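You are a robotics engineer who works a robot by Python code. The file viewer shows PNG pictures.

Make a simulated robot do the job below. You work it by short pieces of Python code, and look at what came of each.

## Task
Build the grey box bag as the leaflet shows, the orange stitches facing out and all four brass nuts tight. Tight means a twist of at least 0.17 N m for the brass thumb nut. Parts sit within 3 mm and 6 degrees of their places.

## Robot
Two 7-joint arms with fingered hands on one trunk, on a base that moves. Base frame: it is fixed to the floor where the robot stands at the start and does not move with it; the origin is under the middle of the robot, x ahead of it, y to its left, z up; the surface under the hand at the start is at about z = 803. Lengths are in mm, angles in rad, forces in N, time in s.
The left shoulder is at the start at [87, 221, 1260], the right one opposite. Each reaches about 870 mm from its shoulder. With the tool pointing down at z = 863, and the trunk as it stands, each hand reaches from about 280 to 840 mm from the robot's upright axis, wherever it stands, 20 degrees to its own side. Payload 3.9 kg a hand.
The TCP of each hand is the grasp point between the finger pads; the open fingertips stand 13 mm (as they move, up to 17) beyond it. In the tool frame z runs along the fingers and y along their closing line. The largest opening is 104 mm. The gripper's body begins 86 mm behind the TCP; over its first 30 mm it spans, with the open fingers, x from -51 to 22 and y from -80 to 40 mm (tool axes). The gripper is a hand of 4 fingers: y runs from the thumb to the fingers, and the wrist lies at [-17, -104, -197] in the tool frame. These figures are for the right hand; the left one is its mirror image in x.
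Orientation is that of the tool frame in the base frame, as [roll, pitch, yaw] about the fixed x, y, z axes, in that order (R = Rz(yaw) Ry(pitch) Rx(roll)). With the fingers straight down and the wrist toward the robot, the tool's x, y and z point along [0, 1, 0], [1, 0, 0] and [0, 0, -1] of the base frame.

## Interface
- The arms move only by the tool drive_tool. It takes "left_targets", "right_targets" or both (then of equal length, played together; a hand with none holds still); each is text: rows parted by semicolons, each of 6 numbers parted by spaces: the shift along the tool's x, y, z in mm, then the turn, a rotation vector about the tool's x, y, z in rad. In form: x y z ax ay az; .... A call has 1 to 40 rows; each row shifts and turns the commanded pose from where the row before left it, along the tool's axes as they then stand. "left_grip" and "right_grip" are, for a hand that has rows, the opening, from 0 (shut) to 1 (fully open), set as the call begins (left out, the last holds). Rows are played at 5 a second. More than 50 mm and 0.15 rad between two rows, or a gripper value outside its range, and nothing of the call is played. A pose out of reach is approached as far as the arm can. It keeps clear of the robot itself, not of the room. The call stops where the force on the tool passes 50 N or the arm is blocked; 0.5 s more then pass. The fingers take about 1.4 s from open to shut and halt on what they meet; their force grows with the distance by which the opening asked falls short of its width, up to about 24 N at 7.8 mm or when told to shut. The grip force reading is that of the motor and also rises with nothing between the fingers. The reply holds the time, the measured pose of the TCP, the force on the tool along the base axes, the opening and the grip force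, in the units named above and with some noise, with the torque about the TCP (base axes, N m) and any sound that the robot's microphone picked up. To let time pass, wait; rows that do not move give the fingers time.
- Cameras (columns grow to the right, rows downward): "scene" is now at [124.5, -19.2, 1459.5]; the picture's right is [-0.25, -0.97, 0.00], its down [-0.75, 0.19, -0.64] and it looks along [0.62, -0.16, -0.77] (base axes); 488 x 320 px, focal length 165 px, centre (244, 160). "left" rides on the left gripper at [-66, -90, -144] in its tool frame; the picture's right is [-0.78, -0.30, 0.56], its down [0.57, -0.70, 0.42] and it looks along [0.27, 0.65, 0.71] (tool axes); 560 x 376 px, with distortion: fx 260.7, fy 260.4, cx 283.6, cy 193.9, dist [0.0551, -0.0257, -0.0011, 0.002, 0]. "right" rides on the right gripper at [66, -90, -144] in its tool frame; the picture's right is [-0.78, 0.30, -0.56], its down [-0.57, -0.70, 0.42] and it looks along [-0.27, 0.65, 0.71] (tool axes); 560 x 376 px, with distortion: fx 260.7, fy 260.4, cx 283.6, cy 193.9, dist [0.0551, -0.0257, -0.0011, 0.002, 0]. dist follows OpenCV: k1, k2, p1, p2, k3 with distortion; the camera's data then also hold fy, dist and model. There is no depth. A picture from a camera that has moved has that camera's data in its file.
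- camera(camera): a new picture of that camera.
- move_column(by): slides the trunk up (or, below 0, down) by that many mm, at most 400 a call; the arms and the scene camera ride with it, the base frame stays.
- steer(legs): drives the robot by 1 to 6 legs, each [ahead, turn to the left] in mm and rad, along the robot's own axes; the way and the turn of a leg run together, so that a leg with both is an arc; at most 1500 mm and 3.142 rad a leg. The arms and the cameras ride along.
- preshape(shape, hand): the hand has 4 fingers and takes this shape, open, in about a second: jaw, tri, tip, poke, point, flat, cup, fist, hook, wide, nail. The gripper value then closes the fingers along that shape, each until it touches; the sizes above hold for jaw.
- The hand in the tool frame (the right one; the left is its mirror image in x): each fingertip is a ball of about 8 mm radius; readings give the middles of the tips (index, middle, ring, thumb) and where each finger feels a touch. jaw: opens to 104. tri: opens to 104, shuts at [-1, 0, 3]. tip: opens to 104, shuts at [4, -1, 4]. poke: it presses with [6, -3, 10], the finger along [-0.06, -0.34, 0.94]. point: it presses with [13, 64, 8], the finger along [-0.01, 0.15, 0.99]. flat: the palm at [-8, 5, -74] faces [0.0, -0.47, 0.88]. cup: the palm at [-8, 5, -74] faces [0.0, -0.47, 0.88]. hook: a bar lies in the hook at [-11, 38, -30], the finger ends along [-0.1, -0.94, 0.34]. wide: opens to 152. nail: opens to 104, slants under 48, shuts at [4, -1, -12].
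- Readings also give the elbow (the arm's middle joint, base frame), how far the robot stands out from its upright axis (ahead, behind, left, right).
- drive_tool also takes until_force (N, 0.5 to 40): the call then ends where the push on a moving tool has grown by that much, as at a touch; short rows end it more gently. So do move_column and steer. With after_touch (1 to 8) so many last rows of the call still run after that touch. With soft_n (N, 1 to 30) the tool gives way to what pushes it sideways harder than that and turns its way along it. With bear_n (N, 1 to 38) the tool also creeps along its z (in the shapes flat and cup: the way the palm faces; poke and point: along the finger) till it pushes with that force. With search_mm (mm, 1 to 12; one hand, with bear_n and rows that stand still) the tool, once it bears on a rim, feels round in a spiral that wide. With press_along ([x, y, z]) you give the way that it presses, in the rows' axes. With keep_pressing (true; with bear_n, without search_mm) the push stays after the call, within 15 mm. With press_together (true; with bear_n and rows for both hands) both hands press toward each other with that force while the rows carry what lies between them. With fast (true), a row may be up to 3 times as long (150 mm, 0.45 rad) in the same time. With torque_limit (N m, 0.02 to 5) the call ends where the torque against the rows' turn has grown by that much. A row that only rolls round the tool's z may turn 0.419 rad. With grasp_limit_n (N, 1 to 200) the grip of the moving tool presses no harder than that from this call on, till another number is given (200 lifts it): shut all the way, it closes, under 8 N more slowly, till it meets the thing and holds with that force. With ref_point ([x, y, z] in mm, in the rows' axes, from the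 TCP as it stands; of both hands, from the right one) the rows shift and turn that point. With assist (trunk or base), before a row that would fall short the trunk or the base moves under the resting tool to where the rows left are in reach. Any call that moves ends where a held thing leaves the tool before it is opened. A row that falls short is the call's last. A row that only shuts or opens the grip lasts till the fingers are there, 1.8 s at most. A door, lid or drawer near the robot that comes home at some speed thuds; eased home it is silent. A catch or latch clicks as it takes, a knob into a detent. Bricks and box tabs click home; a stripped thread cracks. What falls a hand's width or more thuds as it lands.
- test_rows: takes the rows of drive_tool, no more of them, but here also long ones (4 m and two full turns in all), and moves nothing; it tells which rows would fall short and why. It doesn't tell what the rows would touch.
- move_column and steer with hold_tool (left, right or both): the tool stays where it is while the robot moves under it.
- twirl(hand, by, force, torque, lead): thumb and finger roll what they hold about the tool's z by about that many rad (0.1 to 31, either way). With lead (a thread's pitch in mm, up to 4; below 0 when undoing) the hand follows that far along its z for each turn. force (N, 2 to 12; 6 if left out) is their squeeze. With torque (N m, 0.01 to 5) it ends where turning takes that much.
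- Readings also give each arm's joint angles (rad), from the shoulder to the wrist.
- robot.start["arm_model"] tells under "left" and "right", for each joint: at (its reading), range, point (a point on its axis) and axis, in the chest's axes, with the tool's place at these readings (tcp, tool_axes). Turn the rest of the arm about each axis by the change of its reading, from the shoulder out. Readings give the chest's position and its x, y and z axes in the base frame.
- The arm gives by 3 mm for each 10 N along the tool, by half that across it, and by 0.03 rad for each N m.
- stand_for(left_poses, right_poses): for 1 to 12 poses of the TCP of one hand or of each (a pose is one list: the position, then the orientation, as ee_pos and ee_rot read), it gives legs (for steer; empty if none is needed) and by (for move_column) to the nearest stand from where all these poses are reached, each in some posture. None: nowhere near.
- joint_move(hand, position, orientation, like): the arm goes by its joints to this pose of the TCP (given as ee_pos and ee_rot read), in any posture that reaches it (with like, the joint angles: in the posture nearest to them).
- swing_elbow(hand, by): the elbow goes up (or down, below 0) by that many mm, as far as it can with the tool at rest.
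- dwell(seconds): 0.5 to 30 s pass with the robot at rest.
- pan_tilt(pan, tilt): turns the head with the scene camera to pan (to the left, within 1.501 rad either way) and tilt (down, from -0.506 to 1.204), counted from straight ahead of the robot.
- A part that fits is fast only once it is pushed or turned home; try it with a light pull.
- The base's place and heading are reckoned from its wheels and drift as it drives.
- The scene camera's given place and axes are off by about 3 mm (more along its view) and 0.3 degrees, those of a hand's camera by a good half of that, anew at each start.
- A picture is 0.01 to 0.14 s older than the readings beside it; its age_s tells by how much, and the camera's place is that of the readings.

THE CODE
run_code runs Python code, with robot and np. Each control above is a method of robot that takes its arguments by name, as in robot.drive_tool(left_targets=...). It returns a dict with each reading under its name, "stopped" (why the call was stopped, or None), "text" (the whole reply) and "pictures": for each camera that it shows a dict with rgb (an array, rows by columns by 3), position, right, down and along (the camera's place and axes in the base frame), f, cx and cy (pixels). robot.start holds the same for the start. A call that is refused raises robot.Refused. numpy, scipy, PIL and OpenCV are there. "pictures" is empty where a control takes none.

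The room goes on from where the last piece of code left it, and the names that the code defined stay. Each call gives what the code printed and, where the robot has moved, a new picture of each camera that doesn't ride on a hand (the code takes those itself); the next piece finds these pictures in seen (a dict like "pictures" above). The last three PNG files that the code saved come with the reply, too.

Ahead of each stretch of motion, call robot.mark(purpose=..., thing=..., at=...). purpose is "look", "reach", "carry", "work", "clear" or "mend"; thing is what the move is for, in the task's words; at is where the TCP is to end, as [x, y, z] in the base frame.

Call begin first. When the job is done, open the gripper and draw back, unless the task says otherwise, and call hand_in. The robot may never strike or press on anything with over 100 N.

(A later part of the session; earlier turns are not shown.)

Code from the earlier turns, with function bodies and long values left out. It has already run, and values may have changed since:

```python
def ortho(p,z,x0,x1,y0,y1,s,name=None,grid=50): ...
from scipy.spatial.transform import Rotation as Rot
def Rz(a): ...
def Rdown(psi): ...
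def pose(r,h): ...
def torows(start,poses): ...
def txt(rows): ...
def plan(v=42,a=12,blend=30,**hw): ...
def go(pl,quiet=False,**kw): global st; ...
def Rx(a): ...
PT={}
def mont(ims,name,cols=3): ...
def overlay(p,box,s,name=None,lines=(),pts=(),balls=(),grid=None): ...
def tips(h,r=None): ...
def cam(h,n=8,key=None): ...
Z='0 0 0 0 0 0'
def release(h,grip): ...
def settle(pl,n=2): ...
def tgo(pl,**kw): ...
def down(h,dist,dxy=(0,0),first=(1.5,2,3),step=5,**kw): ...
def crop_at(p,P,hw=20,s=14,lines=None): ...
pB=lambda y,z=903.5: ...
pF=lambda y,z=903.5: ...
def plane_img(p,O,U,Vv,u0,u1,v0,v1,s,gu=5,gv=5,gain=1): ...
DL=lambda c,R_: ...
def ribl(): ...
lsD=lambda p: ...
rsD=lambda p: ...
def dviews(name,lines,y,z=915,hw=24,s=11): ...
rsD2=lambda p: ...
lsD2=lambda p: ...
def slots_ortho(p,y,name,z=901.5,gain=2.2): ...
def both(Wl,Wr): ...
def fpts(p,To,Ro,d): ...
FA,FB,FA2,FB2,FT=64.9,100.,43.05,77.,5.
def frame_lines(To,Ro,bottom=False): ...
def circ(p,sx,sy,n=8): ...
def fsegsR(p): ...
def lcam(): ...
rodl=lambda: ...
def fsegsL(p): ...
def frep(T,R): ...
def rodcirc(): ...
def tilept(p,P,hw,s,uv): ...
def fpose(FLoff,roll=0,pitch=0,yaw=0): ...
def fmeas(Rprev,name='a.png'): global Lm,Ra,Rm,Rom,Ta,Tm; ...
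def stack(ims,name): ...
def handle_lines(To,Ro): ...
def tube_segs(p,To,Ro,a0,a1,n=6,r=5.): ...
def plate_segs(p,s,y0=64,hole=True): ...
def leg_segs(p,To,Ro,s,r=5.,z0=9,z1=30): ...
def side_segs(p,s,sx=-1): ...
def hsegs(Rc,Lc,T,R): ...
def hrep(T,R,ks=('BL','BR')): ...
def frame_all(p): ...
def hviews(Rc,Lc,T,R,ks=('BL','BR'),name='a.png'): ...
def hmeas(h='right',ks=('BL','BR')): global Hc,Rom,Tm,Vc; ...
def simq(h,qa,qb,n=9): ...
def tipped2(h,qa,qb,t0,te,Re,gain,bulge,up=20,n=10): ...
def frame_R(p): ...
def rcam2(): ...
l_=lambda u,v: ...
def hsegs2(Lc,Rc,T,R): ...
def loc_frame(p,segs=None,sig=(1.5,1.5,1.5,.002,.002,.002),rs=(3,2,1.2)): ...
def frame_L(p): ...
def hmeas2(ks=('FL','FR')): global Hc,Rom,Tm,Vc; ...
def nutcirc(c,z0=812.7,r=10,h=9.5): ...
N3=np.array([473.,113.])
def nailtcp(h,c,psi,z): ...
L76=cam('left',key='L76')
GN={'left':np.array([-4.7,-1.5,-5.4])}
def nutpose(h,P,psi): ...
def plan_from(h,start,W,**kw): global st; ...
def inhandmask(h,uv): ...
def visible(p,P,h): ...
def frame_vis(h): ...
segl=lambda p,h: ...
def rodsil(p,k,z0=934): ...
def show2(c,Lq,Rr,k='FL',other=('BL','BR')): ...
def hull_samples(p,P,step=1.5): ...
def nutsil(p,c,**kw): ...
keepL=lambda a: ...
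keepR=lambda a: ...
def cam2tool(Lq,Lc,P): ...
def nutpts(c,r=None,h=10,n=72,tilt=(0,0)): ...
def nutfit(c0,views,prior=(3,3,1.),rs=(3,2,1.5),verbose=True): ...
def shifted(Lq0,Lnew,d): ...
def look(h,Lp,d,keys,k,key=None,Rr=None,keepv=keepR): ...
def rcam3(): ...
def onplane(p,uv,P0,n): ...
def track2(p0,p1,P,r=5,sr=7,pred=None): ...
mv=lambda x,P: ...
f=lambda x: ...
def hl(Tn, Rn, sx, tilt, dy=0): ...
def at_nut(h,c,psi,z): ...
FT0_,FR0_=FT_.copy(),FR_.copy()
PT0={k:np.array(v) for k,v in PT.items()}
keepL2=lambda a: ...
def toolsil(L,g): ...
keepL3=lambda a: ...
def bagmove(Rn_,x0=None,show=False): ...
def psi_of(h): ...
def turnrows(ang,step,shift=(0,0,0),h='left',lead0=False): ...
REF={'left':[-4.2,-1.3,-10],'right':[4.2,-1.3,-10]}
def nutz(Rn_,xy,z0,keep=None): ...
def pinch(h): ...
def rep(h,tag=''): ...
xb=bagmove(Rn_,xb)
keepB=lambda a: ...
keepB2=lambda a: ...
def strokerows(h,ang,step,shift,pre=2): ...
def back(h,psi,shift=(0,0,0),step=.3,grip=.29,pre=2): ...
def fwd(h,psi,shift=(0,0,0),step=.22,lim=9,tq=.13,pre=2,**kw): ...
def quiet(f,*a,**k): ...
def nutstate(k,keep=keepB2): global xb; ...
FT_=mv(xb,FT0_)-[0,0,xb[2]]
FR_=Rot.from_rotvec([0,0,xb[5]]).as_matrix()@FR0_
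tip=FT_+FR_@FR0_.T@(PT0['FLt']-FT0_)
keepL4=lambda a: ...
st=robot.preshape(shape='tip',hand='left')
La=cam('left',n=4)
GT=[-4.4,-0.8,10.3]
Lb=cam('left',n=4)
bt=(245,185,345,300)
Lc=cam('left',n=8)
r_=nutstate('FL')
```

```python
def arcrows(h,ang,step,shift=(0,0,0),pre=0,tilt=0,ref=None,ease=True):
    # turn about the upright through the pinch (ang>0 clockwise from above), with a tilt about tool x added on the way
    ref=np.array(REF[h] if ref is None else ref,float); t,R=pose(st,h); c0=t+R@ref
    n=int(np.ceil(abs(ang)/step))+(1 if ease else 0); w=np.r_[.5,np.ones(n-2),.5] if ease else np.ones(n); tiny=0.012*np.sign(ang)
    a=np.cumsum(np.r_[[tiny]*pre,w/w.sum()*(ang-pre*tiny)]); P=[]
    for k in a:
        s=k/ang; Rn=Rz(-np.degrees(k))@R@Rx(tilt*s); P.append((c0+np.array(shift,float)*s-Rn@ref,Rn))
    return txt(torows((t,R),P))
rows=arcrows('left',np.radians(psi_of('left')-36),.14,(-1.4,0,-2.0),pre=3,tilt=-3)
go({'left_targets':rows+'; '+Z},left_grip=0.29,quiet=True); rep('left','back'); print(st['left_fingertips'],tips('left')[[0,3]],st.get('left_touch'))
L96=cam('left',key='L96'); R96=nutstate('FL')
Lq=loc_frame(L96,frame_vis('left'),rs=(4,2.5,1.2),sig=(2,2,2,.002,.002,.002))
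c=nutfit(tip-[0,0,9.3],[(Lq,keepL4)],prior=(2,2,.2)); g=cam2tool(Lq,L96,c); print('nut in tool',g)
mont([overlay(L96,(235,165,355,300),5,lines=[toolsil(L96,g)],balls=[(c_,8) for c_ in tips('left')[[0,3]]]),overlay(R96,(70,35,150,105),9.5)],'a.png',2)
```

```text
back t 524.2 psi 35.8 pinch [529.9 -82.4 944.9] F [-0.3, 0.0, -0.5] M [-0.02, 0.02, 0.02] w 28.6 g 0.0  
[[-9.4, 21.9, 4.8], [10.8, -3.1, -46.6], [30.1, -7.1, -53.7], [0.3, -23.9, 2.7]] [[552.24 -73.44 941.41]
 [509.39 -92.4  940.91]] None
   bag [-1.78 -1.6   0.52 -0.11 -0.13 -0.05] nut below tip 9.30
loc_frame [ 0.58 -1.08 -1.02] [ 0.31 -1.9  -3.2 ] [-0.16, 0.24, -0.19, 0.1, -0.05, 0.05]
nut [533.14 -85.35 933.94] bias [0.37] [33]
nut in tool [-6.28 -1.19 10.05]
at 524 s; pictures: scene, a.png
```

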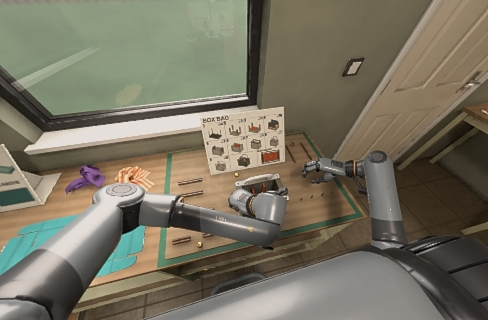

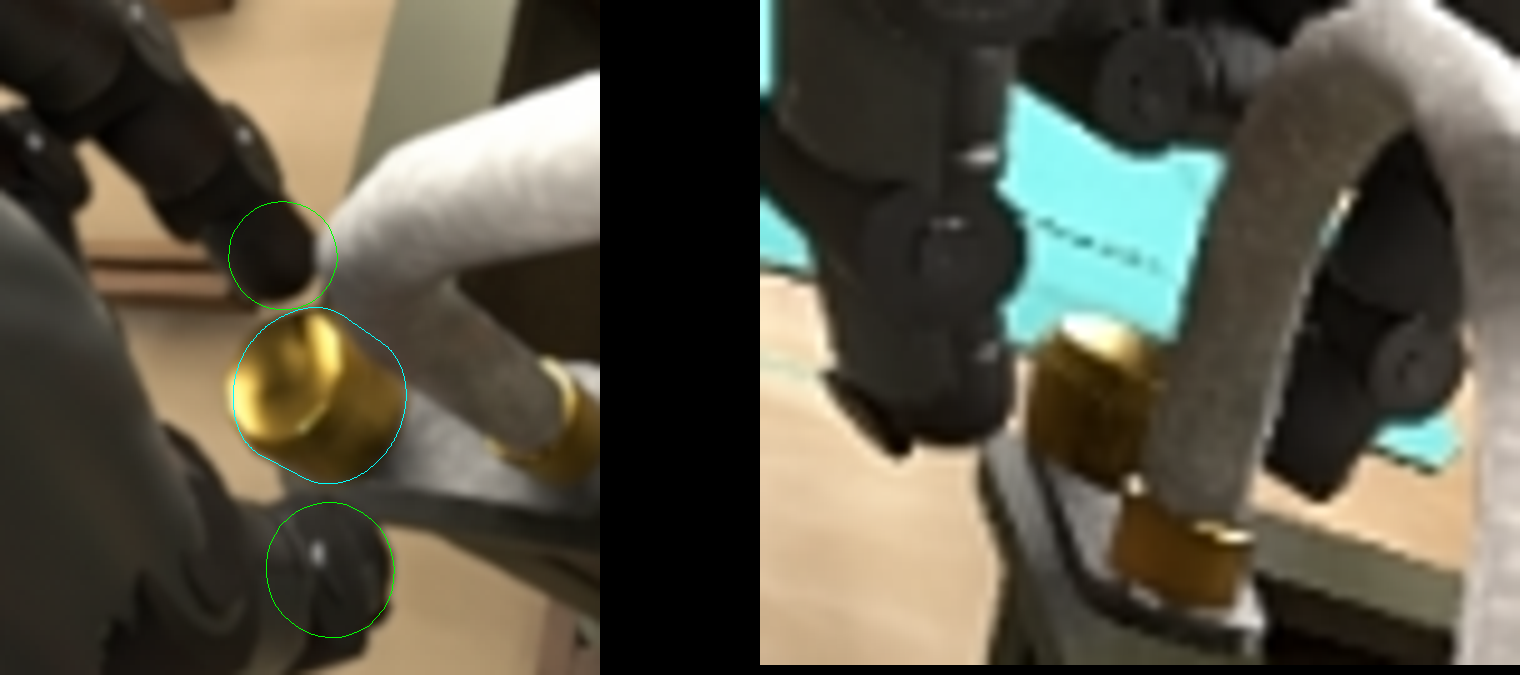

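```python
go({'left_targets':'-1.2 -0.1 0.5 0 0 0; -1.0 0 0.5 0 0 0; '+Z},quiet=True); rep('left','pos'); print(st.get('left_touch'))
go({'left_targets':Z},left_grip=0,grasp_limit_n=200,quiet=True); rep('left','grip'); print(st['left_fingertips'],st.get('left_touch'))
La=cam('left',n=8)
go({'left_targets':arcrows('left',np.radians(40),.05,(0.8,-0.6,0),ease=False)},torque_limit=0.19,quiet=True); rep('left','turn'); print(st['left_fingertips'],st.get('left_touch'))
Lb=cam('left',n=8); r_=nutstate('FL')
mont([overlay(l,bt,6,lines=[toolsil(l,[-3.8,-1,9.3])]) for l in (La,Lb)]+[overlay(r_,(75,40,145,105),10)],'a.png',3)
```

```text
pos t 524.9 psi 35.8 pinch [532.9 -83.4 942. ] F [0.4, -0.4, -0.2] M [-0.01, 0.02, -0.01] w 28.6 g 0.1  
None
grip t 526.4 psi 35.8 pinch [533.  -84.3 941.4] F [-0.2, -1.8, -0.5] M [-0.04, 0.03, 0.04] w 13.8 g 23.8  
[[-8.3, 12.0, 4.2], [10.1, -3.3, -52.0], [29.9, -7.4, -59.9], [2.0, -17.6, 1.8]] [[-6.1, 7.0, 3.6], None, None, [0.5, -11.7, 2.0]]
turn t 529.3 psi 15.3 pinch [532.8 -84.6 942. ] F [-0.6, -0.6, 0.2] M [-0.02, 0.03, 0.24] w 12.8 g 24.0 stopped in row 8 (left hand): the torque grew by the amount asked; the commanded pose is now the measured one 
[[-7.9, 12.5, 4.2], [10.7, -2.1, -56.9], [30.0, -3.9, -63.8], [-0.9, -17.4, 3.4]] [[-7.7, 7.1, 4.7], None, None, [-1.6, -11.9, 3.0]]
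   bag [-1.55 -1.85  0.67 -0.12 -0.11 -0.15] nut below tip 9.62
at 529 s; pictures: scene
```

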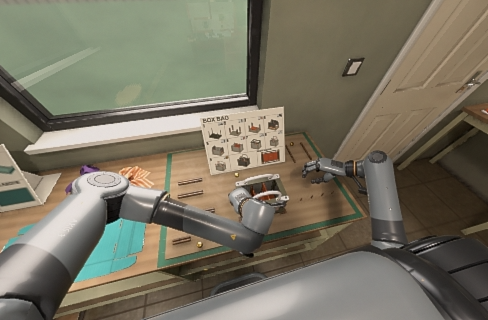

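```python
mont([overlay(l,bt,6,lines=[toolsil(l,[-3.8,-1,9.3])]) for l in (La,Lb)]+[overlay(r_,(75,40,145,105),10)],'b.png',3)
c3=nutfit(np.r_[N3,812.7],[(r_,None),(L76,lambda a:(a<200)|(a>330))],prior=(3,3,.2)); print(c3)
ortho(L76,826,440,560,20,200,6,'c.png',grid=10)
ortho(r_,826,440,560,20,200,6,'d.png',grid=10)
print(st['text'][-900:])
```

```text
nut [472.45 113.4  812.43] bias [ 0.21 -0.46] [23, 41]
[472.45 113.4  812.43]
elbow: [499.0, 230.1, 1234.6]
right_ee_pos: [573.0, -381.5, 965.2]
right_ee_rot: [2.702, -0.154, 2.405]
right_contact_force: [-0.9, -0.2, -0.4]
right_moment: [0.01, -0.01, -0.03]
right_width: 27.2
right_grasp_force: 0.1
right_shape: tri
right_fingertips: [[9.1, 21.8, 3.8], [-11.5, 21.8, 4.5], [-29.6, -6.8, -54.8], [-0.2, -23.0, 3.2]]
right_joint angles: [-0.194, 0.4, 0.541, 1.833, 1.508, -1.511, -1.049]
right_elbow: [186.0, -352.1, 1078.8]
left joints allow a turn about the tool's z of: [4.014, -0.698]
trunk travel left (down, up): [-791.0, 149.0]
robot x, y, heading: [147.3, -3.7, 0.001]
stands out: [477.0, 235.0, 303.0, 595.0]
chest position: [146.6, -2.0, 1338.0]
chest axes: [[1.0, 0.0002, -0.0001], [-0.0002, 1.0, 0.0003], [0.0001, -0.0003, 1.0]]
head pan, tilt: [-0.251, 0.88]
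stopped in row 8 (left hand): the torque grew by the amount asked; the commanded pose is now the measured one
at 529 s; pictures: c.png, d.png
```

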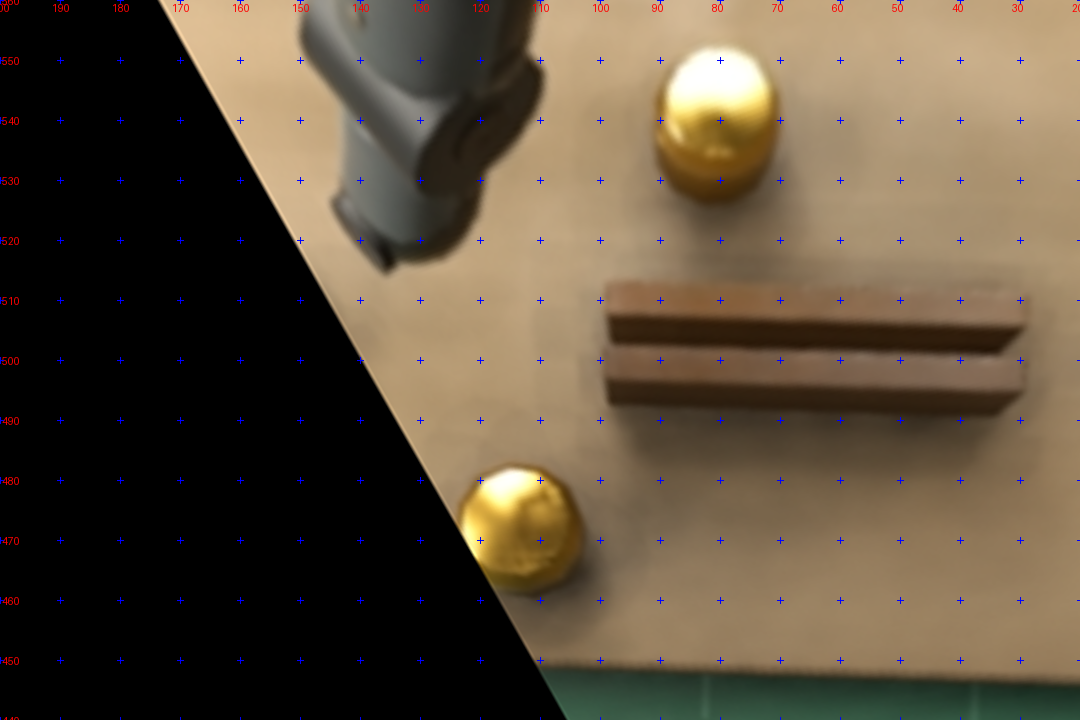

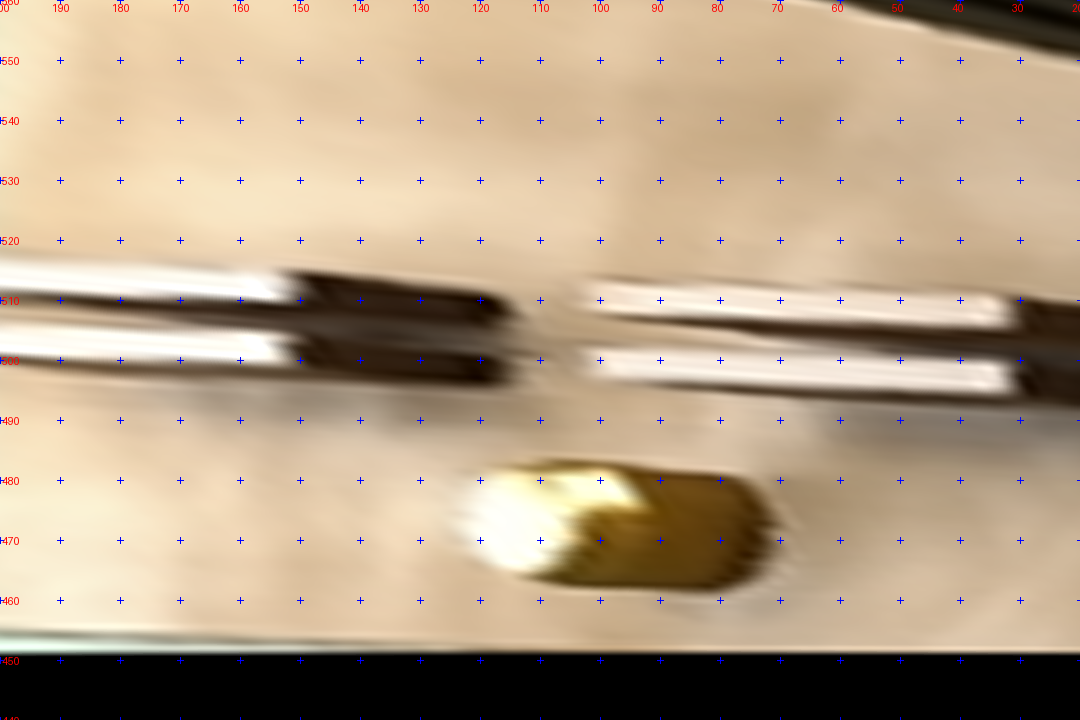

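```python
N3=np.array([472.6,113.3])
t,R=pose(st,'left')
p1,R1n=nailtcp('left',N3,28,872)
Wl=[(t+[0,0,30],R),(np.array([515,-20,975.]),Rdown(20)),(np.array([p1[0]+3,p1[1]-20,925]),Rdown(27)),(p1,R1n)]
print(robot.test_rows(**plan(left=Wl,v=36,a=10,blend=20))['text'][:200])
robot.mark(purpose='clear',thing='brass nut',at=(t+[0,0,30]).tolist())
release('left',0.3); print(st['left_width'],st['left_contact_force'])
t,R=pose(st,'left'); Wl[0]=(t+[0,0,30],R)
robot.mark(purpose='reach',thing='brass nut',at=p1.tolist())
tgo(settle(plan(left=Wl,v=36,a=10,blend=20),2))
st=robot.preshape(shape='nail',hand='left'); rep('left')
L97=cam('left',key='L97')
c=nutfit(np.r_[N3,812.7],[(L97,None)],prior=(3,3,.2))
overlay(L97,(0,0,560,376),2,'l.png',lines=[nutsil(L97,c)])
r_=nutstate('FL'); overlay(r_,(0,0,300,300),3.5,'r.png')
```

```text
every row is in reach
left fingertips at the last pose, as now bent (base frame): [[488.0, 118.0, 868.0], [466.0, 128.0, 929.0], [455.0, 144.0, 936.0], [458.0, 110.0, 869.0]]
30.8 [-0.8, 0.5, 0.4]
t 533.5 stopped None
left [472.3 118.7 871.4] [-3.139, 0.003, 2.061] F [-0.3  0.5 -0.4] M [0.02, -0.03, 0.0] w 30.8 g 0.1
left joints allow a turn about the tool's z of: [1.745, -0.698]
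left_mean force [0.35, -0.26, -0.13]
 t 534.4 psi 28.1 pinch [473.2 114.9 871.6] F [0.7, 0.7, 0.6] M [-0.01, -0.01, 0.0] w 90.6 g 0.0  
nut [471.87 113.69 812.7 ] bias [-0.05] [44]
   bag [-1.51 -1.77  0.45 -0.17 -0.16 -0.16] nut below tip 9.09
at 535 s; pictures: scene, l.png, r.png
```

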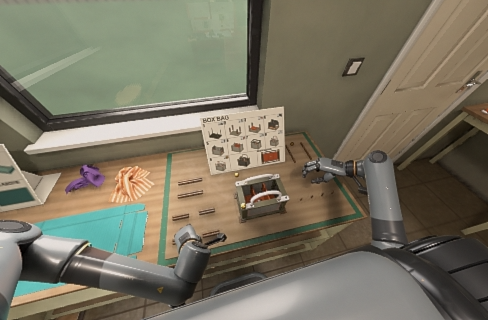

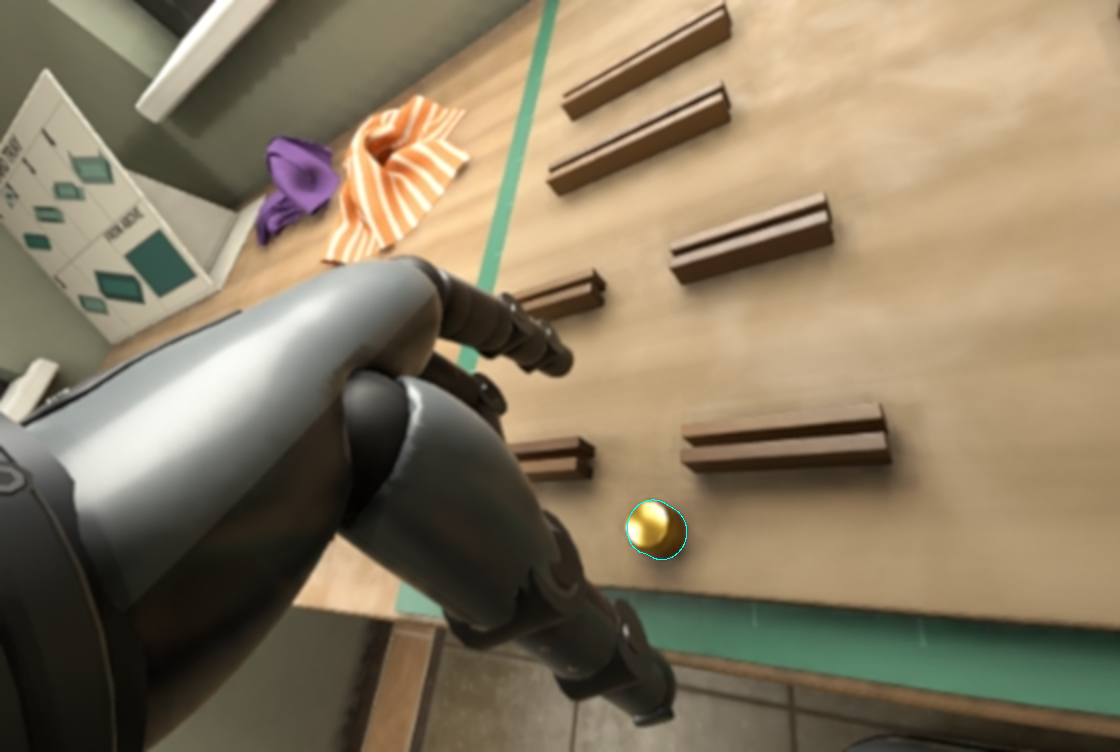

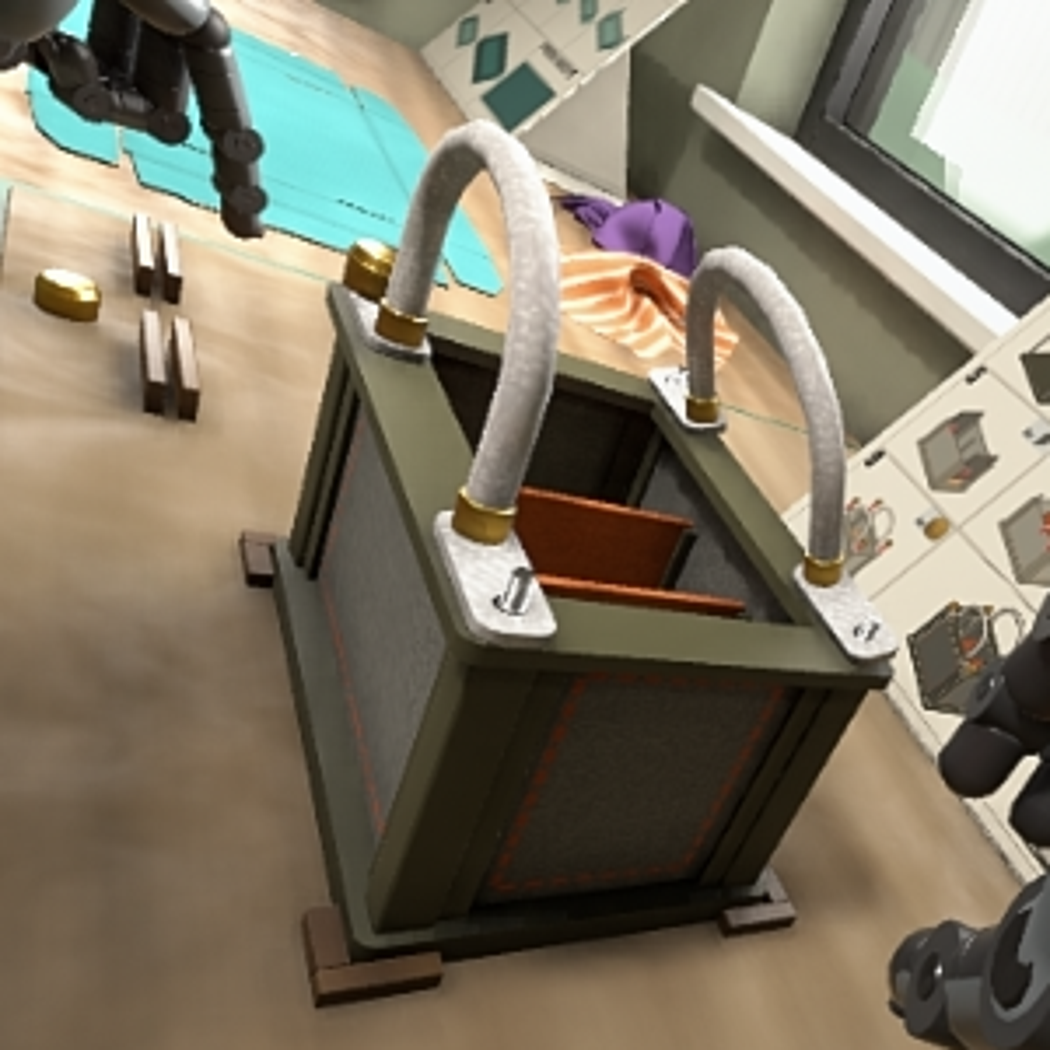

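```python
p2,R2n=nailtcp('left',c,28,826)
robot.mark(purpose='reach',thing='brass nut',at=[p2[0],p2[1],807])
tgo(settle(plan(left=[(p2,R2n)],v=16,a=6),1),left_grip=0.32,quiet=True); rep('left')
L98=cam('left',key='L98'); c=nutfit(c,[(L98,lambda a:(a<225)|(a>285))],prior=(3,3,.2))
tp=tips('left')[[0,3]]; dxy=(c-tp.mean(0))[:2]; print(tp,dxy)
assert np.abs(dxy).max()<4
down('left',23,dxy=dxy,step=4,until_force=2.5,quiet=True); rep('left'); print(st.get('left_touch'))
L99=cam('left',key='L99'); c=nutfit(c,[(L99,lambda a:(a<225)|(a>300))],prior=(3,3,.2)); print(cam2tool(L99,L99,c))
mont([overlay(L,(220,140,380,320),5,lines=[nutsil(L,c)]) for L in (L98,L99)],'a.png',2)
```

```text
t 536.4 psi 28.0 pinch [471.3 114.4 826.6] F [0.2, -0.6, 0.0] M [0.0, -0.01, 0.0] w 32.3 g 0.0  
nut [471.53 113.13 812.71] bias [0.19] [44]
[[495.51 121.03 838.9 ]
 [449.55 105.   838.95]] [-1.    0.12]
 t 538.6 psi 28.1 pinch [471.  115.9 808.6] F [0.4, -0.2, 0.6] M [0.0, 0.0, -0.03] w 33.3 g 0.1 stopped in row 8 (left hand): the force on the tool changed by as much as was asked; the commanded pose now lies on the row's line, as far along as the tool got 
[[-12.6, 18.1, -4.3], None, None, [-6.1, -19.1, -4.4]]
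nut [471.18 115.46 812.69] bias [-0.3] [37]
[-4.   -1.25 -4.12]
at 539 s; pictures: scene, a.png
```

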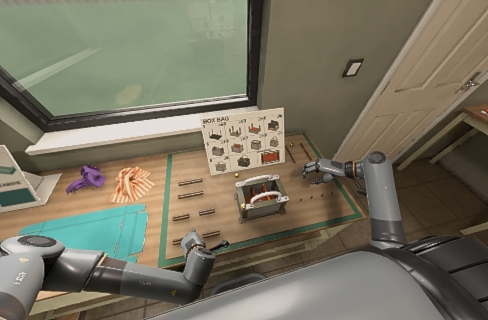

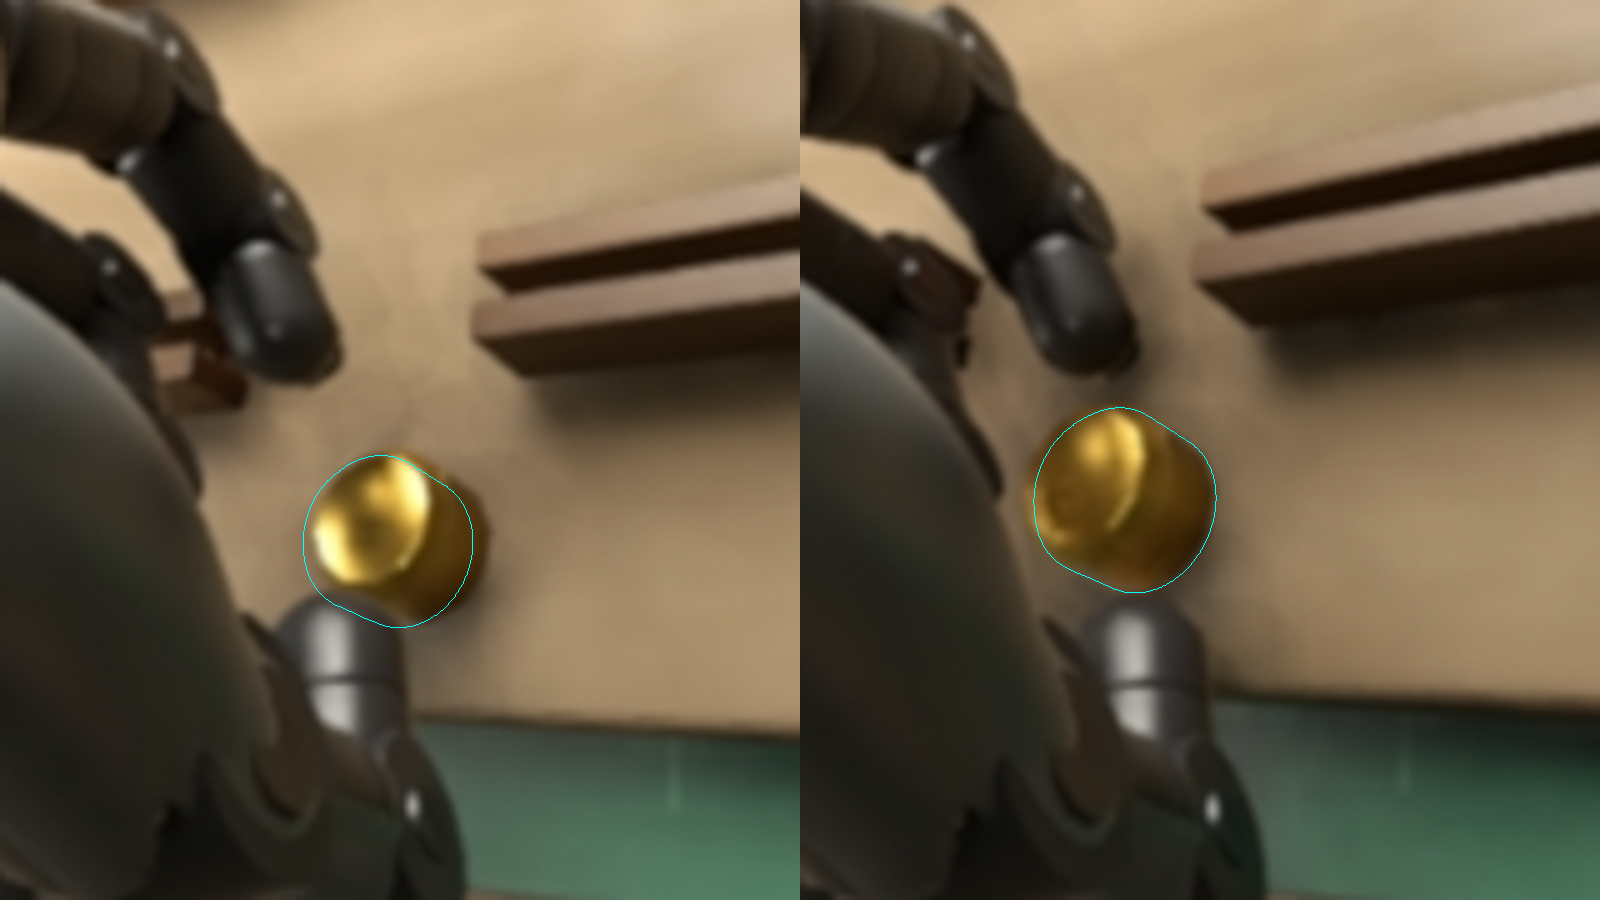

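```python
def setbag(x):
    global FT_,FR_
    Rb_=Rot.from_rotvec([0,0,x[5]]).as_matrix(); FT_=np.r_[mv(x,FT0_)[:2],FT0_[2]]; FR_=Rb_@FR0_
    for k in ['FLt','FRt','BLt','BRt','iBR','iFL','iBL','iFR','cFL','cFR','cBL','cBR','BLb','BRb','FLb','FRb']: PT[k]=FT_+Rb_@(PT0[k]-FT0_)
setbag(xb); print(PT['BLt'],PT['FLt'])
go({'left_targets':'; '.join([Z]*3)},left_grip=0,grasp_limit_n=5,bear_n=3,quiet=True); rep('left','grip'); print(st['left_fingertips'],st.get('left_touch'))
L100=cam('left',key='L100'); c=nutfit(c,[(L100,keepL)],prior=(3,3,.2)); gt=cam2tool(L100,L100,c); print(gt)
assert 14<st['left_width']<20 and st['left_touch'][0] and st['left_touch'][3]
GN['left']=np.array([-4.2,-1.0,-5.5])
t,R=pose(st,'left')
ph,Rh=nutpose('left',PT['BLt']+[0,0,9],8)
Wl=[(t+[0,0,45],R),(np.array([595,15,962.]),Rdown(14)),(np.array([ph[0],-55,970]),Rdown(9)),(ph+[0,0,13],Rh),(ph,Rh)]
pl=settle(plan(left=Wl,v=32,a=6,blend=25),4)
robot.mark(purpose='carry',thing='brass nut',at=(ph-[0,0,14]).tolist())
tgo(pl); print(st['left_fingertips'],st.get('left_touch'))
L101=cam('left',key='L101'); R101=rcam3()
t,R=pose(st,'left'); c=t+R@GN['left']; print(c)
overlay(L101,(0,0,560,376),2.5,'l.png',lines=[nutsil(L101,c)]+frame_lines(FT_,FR_)+[rodsil(L101,'BL')])
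overlay(R101,(130,30,270,170),7,'r.png',lines=[nutsil(R101,c),rodsil(R101,'BL')])
```

```text
[638.98 -88.74 942.96] [532.92 -85.31 943.22]
grip t 540.1 psi 28.1 pinch [470.9 115.3 806.2] F [-0.4, 0.1, 1.2] M [0.0, -0.05, -0.04] w 18.0 g 5.3  
[[-8.6, 14.4, -11.9], [10.4, -3.8, -50.7], [29.7, -6.9, -57.7], [-1.4, -19.0, -13.4]] [[-7.3, 10.3, -10.9], None, None, [-3.1, -11.8, -13.6]]
nut [471.07 114.62 812.71] bias [0.26] [58]
[-4.2  -1.37 -6.54]
t 544.3 stopped None
left [639.8 -85.4 946.9] [-3.14, 0.004, 1.707] F [ 0.3 -0.1  0.8] M [-0.02, -0.01, 0.01] w 16.2 g 5.3
left joints allow a turn about the tool's z of: [3.142, -1.571]
left_mean force [-0.26, -0.24, -0.49]
left_touch [[-8.0, 7.9, -13.2], None, None, [-1.4, -11.9, -14.3]]
[[-8.6, 14.4, -11.9], [11.3, -3.4, -54.9], [30.1, -5.5, -61.9], [0.1, -18.1, -13.5]] [[-8.0, 7.9, -13.2], None, None, [-1.4, -11.9, -14.3]]
tracked ['rackA', 'brFR', 'brBR', 'lfTL']
locate [ 0.06 -0.13 -0.07 -0.11 -0.   -0.  ] [0.05 0.09 0.05 0.04]
[639.39 -89.67 952.42]
at 544 s; pictures: scene, l.png, r.png
```

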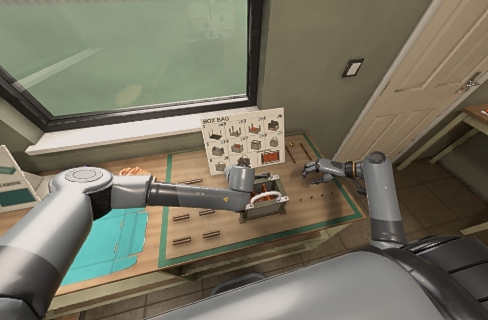

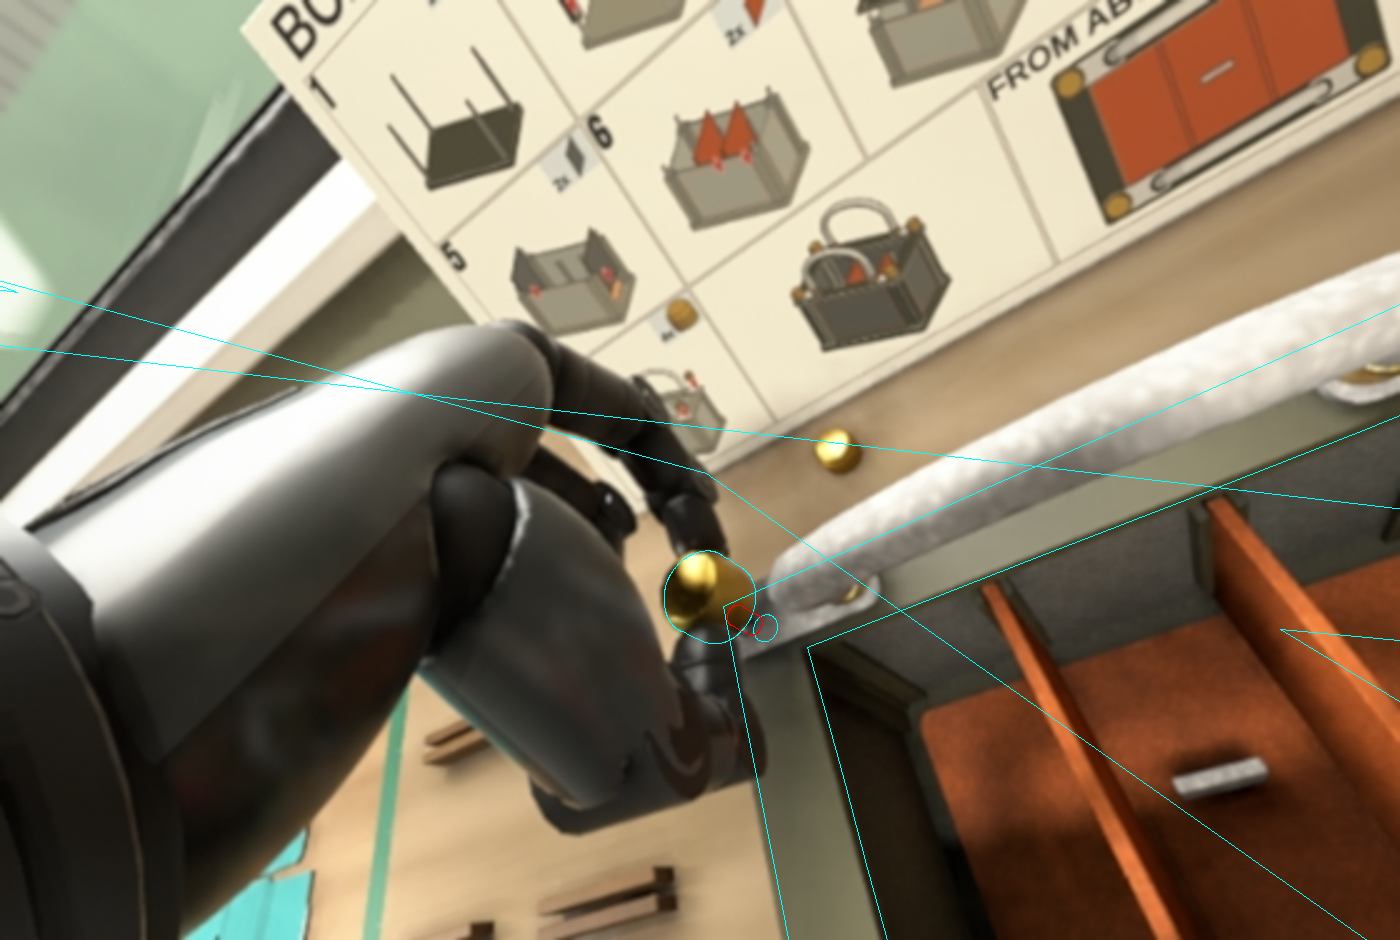

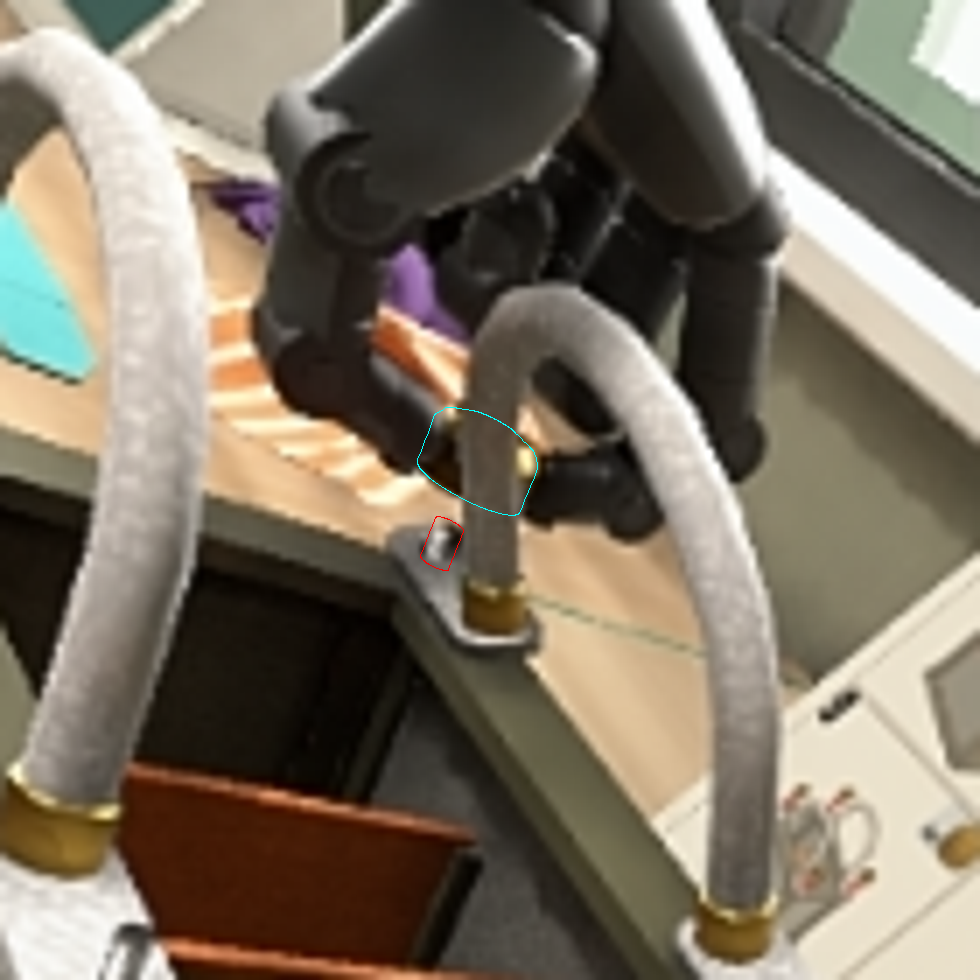

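```python
segBL=lambda p:[(p,[FA2,72,0],[FA2,-45,0]),(p,[38,FB2,0],[-8,FB2,0]),(p,[12,FB,0],[-12,FB,0])]
def measBL(L,Rn_,c0,zfix=None):
    Lq=loc_frame(L,segBL,rs=(4,2.5,1.2),sig=(2,2,1,.002,.002,.002))
    t,R=L['ee']; cpred=t+R@GN['left']+Lq['position']-L['position']
    c=nutfit(cpred,[(Lq,keepL),(Rn_,lambda a:(a>195)&(a<245))],prior=(2,2,.7))
    print('offset',c-PT['BLt'],'tool',cam2tool(Lq,L,c),'pred',cpred-PT['BLt'])
    mont([overlay(Lq,(250,190,450,376),4,lines=[nutsil(Lq,c),rodsil(Lq,'BL')]+[(np.array([a,b])@FR_.T+FT_,(255,0,255)) for _,a,b in segBL(Lq)]),crop_at(Rn_,c,22,16,[nutsil(Rn_,c),rodsil(Rn_,'BL')])],'a.png',2)
    return Lq,c
Lq,c=measBL(L101,R101,c)
```

```text
loc_frame [-0.86 -1.81 -0.36] [ 1.19  0.31 -4.55] [-0.0, -0.0, 0.0]
nut [638.91 -91.07 952.33] bias [ 0.17 -0.02] [52, 4]
offset [-0.06 -2.33  9.37] tool [-3.61 -0.82 -5.72] pred [-0.45 -2.74  9.1 ]
at 544 s; pictures: a.png
```

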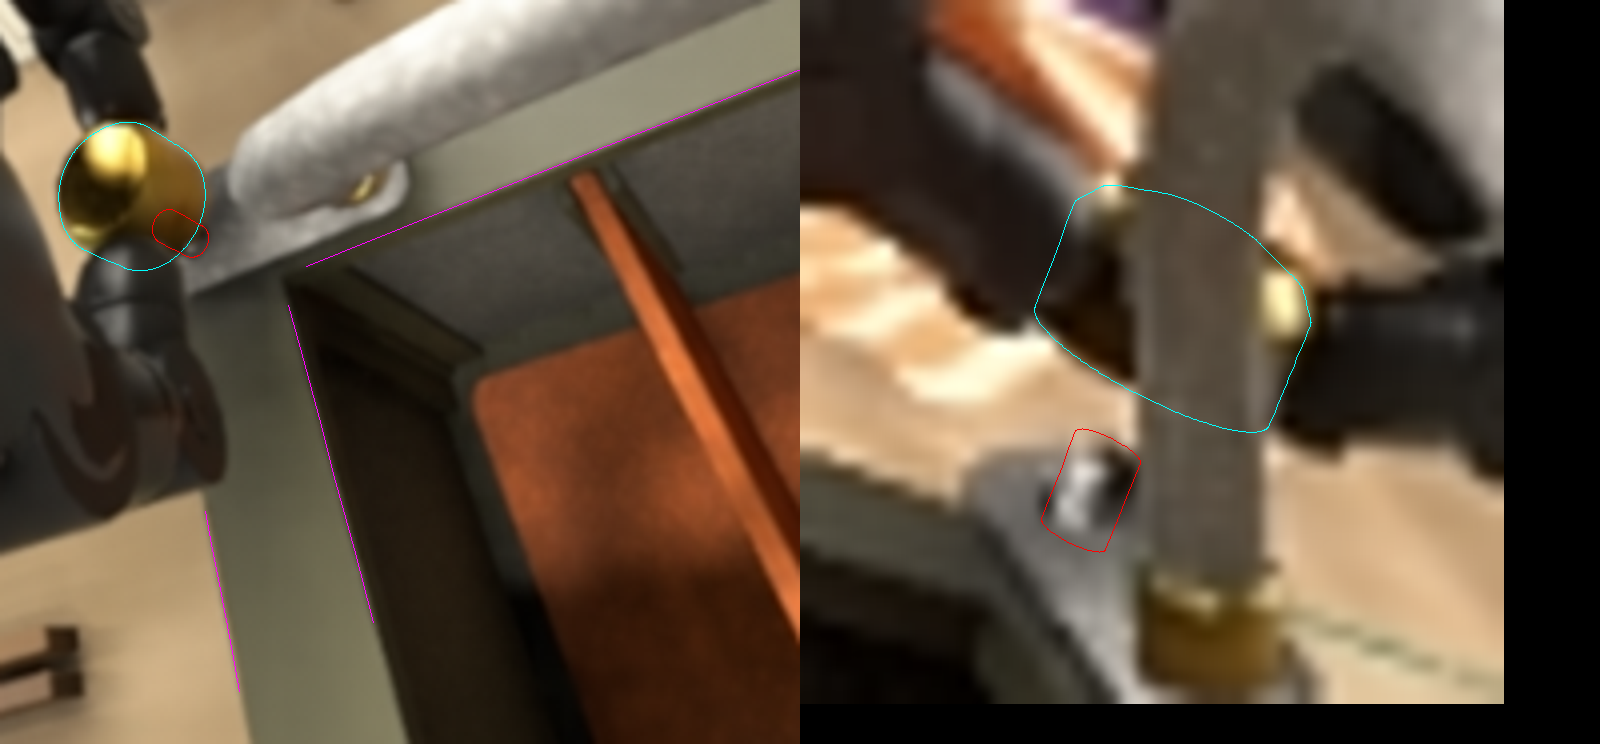

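```python
t,R=pose(st,'left')
P=[(t+np.array([0.2,2.1,-6.2])*s,R) for s in (.4,.8,1)]
go(settle({'left_targets':txt(torows((t,R),P))},2),quiet=True); rep('left')
L102=cam('left',key='L102'); R102=rcam3(); Lq,c=measBL(L102,R102,c)
```

```text
t 545.4 psi 7.8 pinch [639.5 -85.6 941. ] F [0.4, -1.1, -0.5] M [-0.04, 0.0, 0.01] w 16.1 g 4.9  
tracked ['rackA', 'brFR', 'brBR', 'lfTL']
locate [-0.   -0.1  -0.09 -0.09  0.03 -0.02] [0.02 0.08 0.03 0.03]
loc_frame [-1.76  0.06 -0.19] [ 1.6   0.25 -3.82] [-0.01]
nut [638.32 -85.87 945.53] bias [0.38 0.45] [52, 6]
offset [-0.65  2.87  2.58] tool [-3.89 -0.91 -4.61] pred [-0.94  2.63  3.38]
at 545 s; pictures: scene, a.png
```

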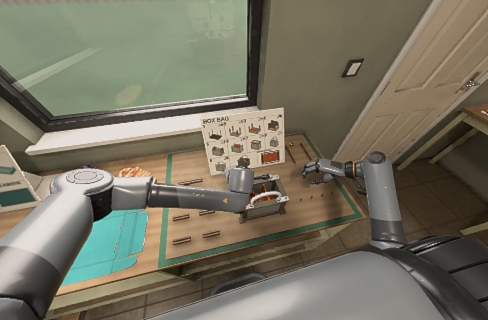

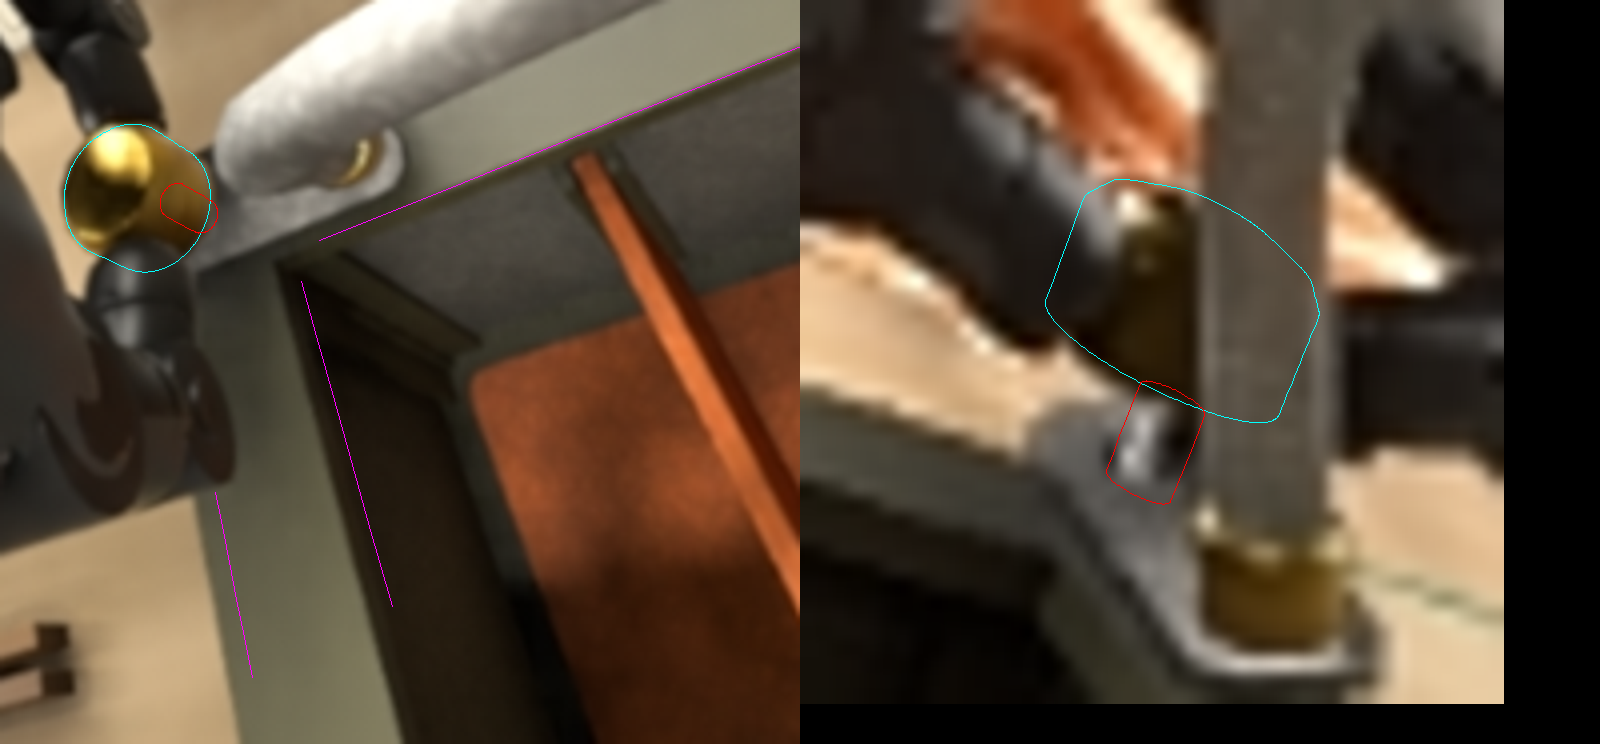

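```python
def measBL(L,Rn_,init=(0,-2,0)):
    q=dict(L); q['position']=L['position']+np.array(init,float)
    Lq=loc_frame(q,segBL,rs=(6,3,1.2),sig=(2,2,1,.002,.002,.002))
    t,R=L['ee']; cpred=t+R@GN['left']+Lq['position']-L['position']
    c=nutfit(cpred,[(Lq,keepL),(Rn_,lambda a:(a>195)&(a<245))],prior=(2,2,.7))
    print('offset',c-PT['BLt'],'tool',cam2tool(Lq,L,c),'pred',cpred-PT['BLt'])
    mont([overlay(Lq,(250,190,450,376),4,lines=[nutsil(Lq,c),rodsil(Lq,'BL')]+[(np.array([a,b])@FR_.T+FT_,(255,0,255)) for _,a,b in segBL(Lq)]),crop_at(Rn_,c,22,16,[nutsil(Rn_,c),rodsil(Rn_,'BL')])],'a.png',2)
    return Lq,c
Lq,c=measBL(L102,R102)
```

```text
loc_frame [-1.46 -1.35 -1.07] [ 0.88  0.45 -4.2 ] [-0.03, 0.03, -0.04]
nut [638.17 -89.93 945.5 ] bias [0.31 0.08] [53, 6]
offset [-0.81 -1.2   2.55] tool [-4.34 -1.43 -5.52] pred [-0.64 -0.79  2.5 ]
at 545 s; pictures: a.png
```

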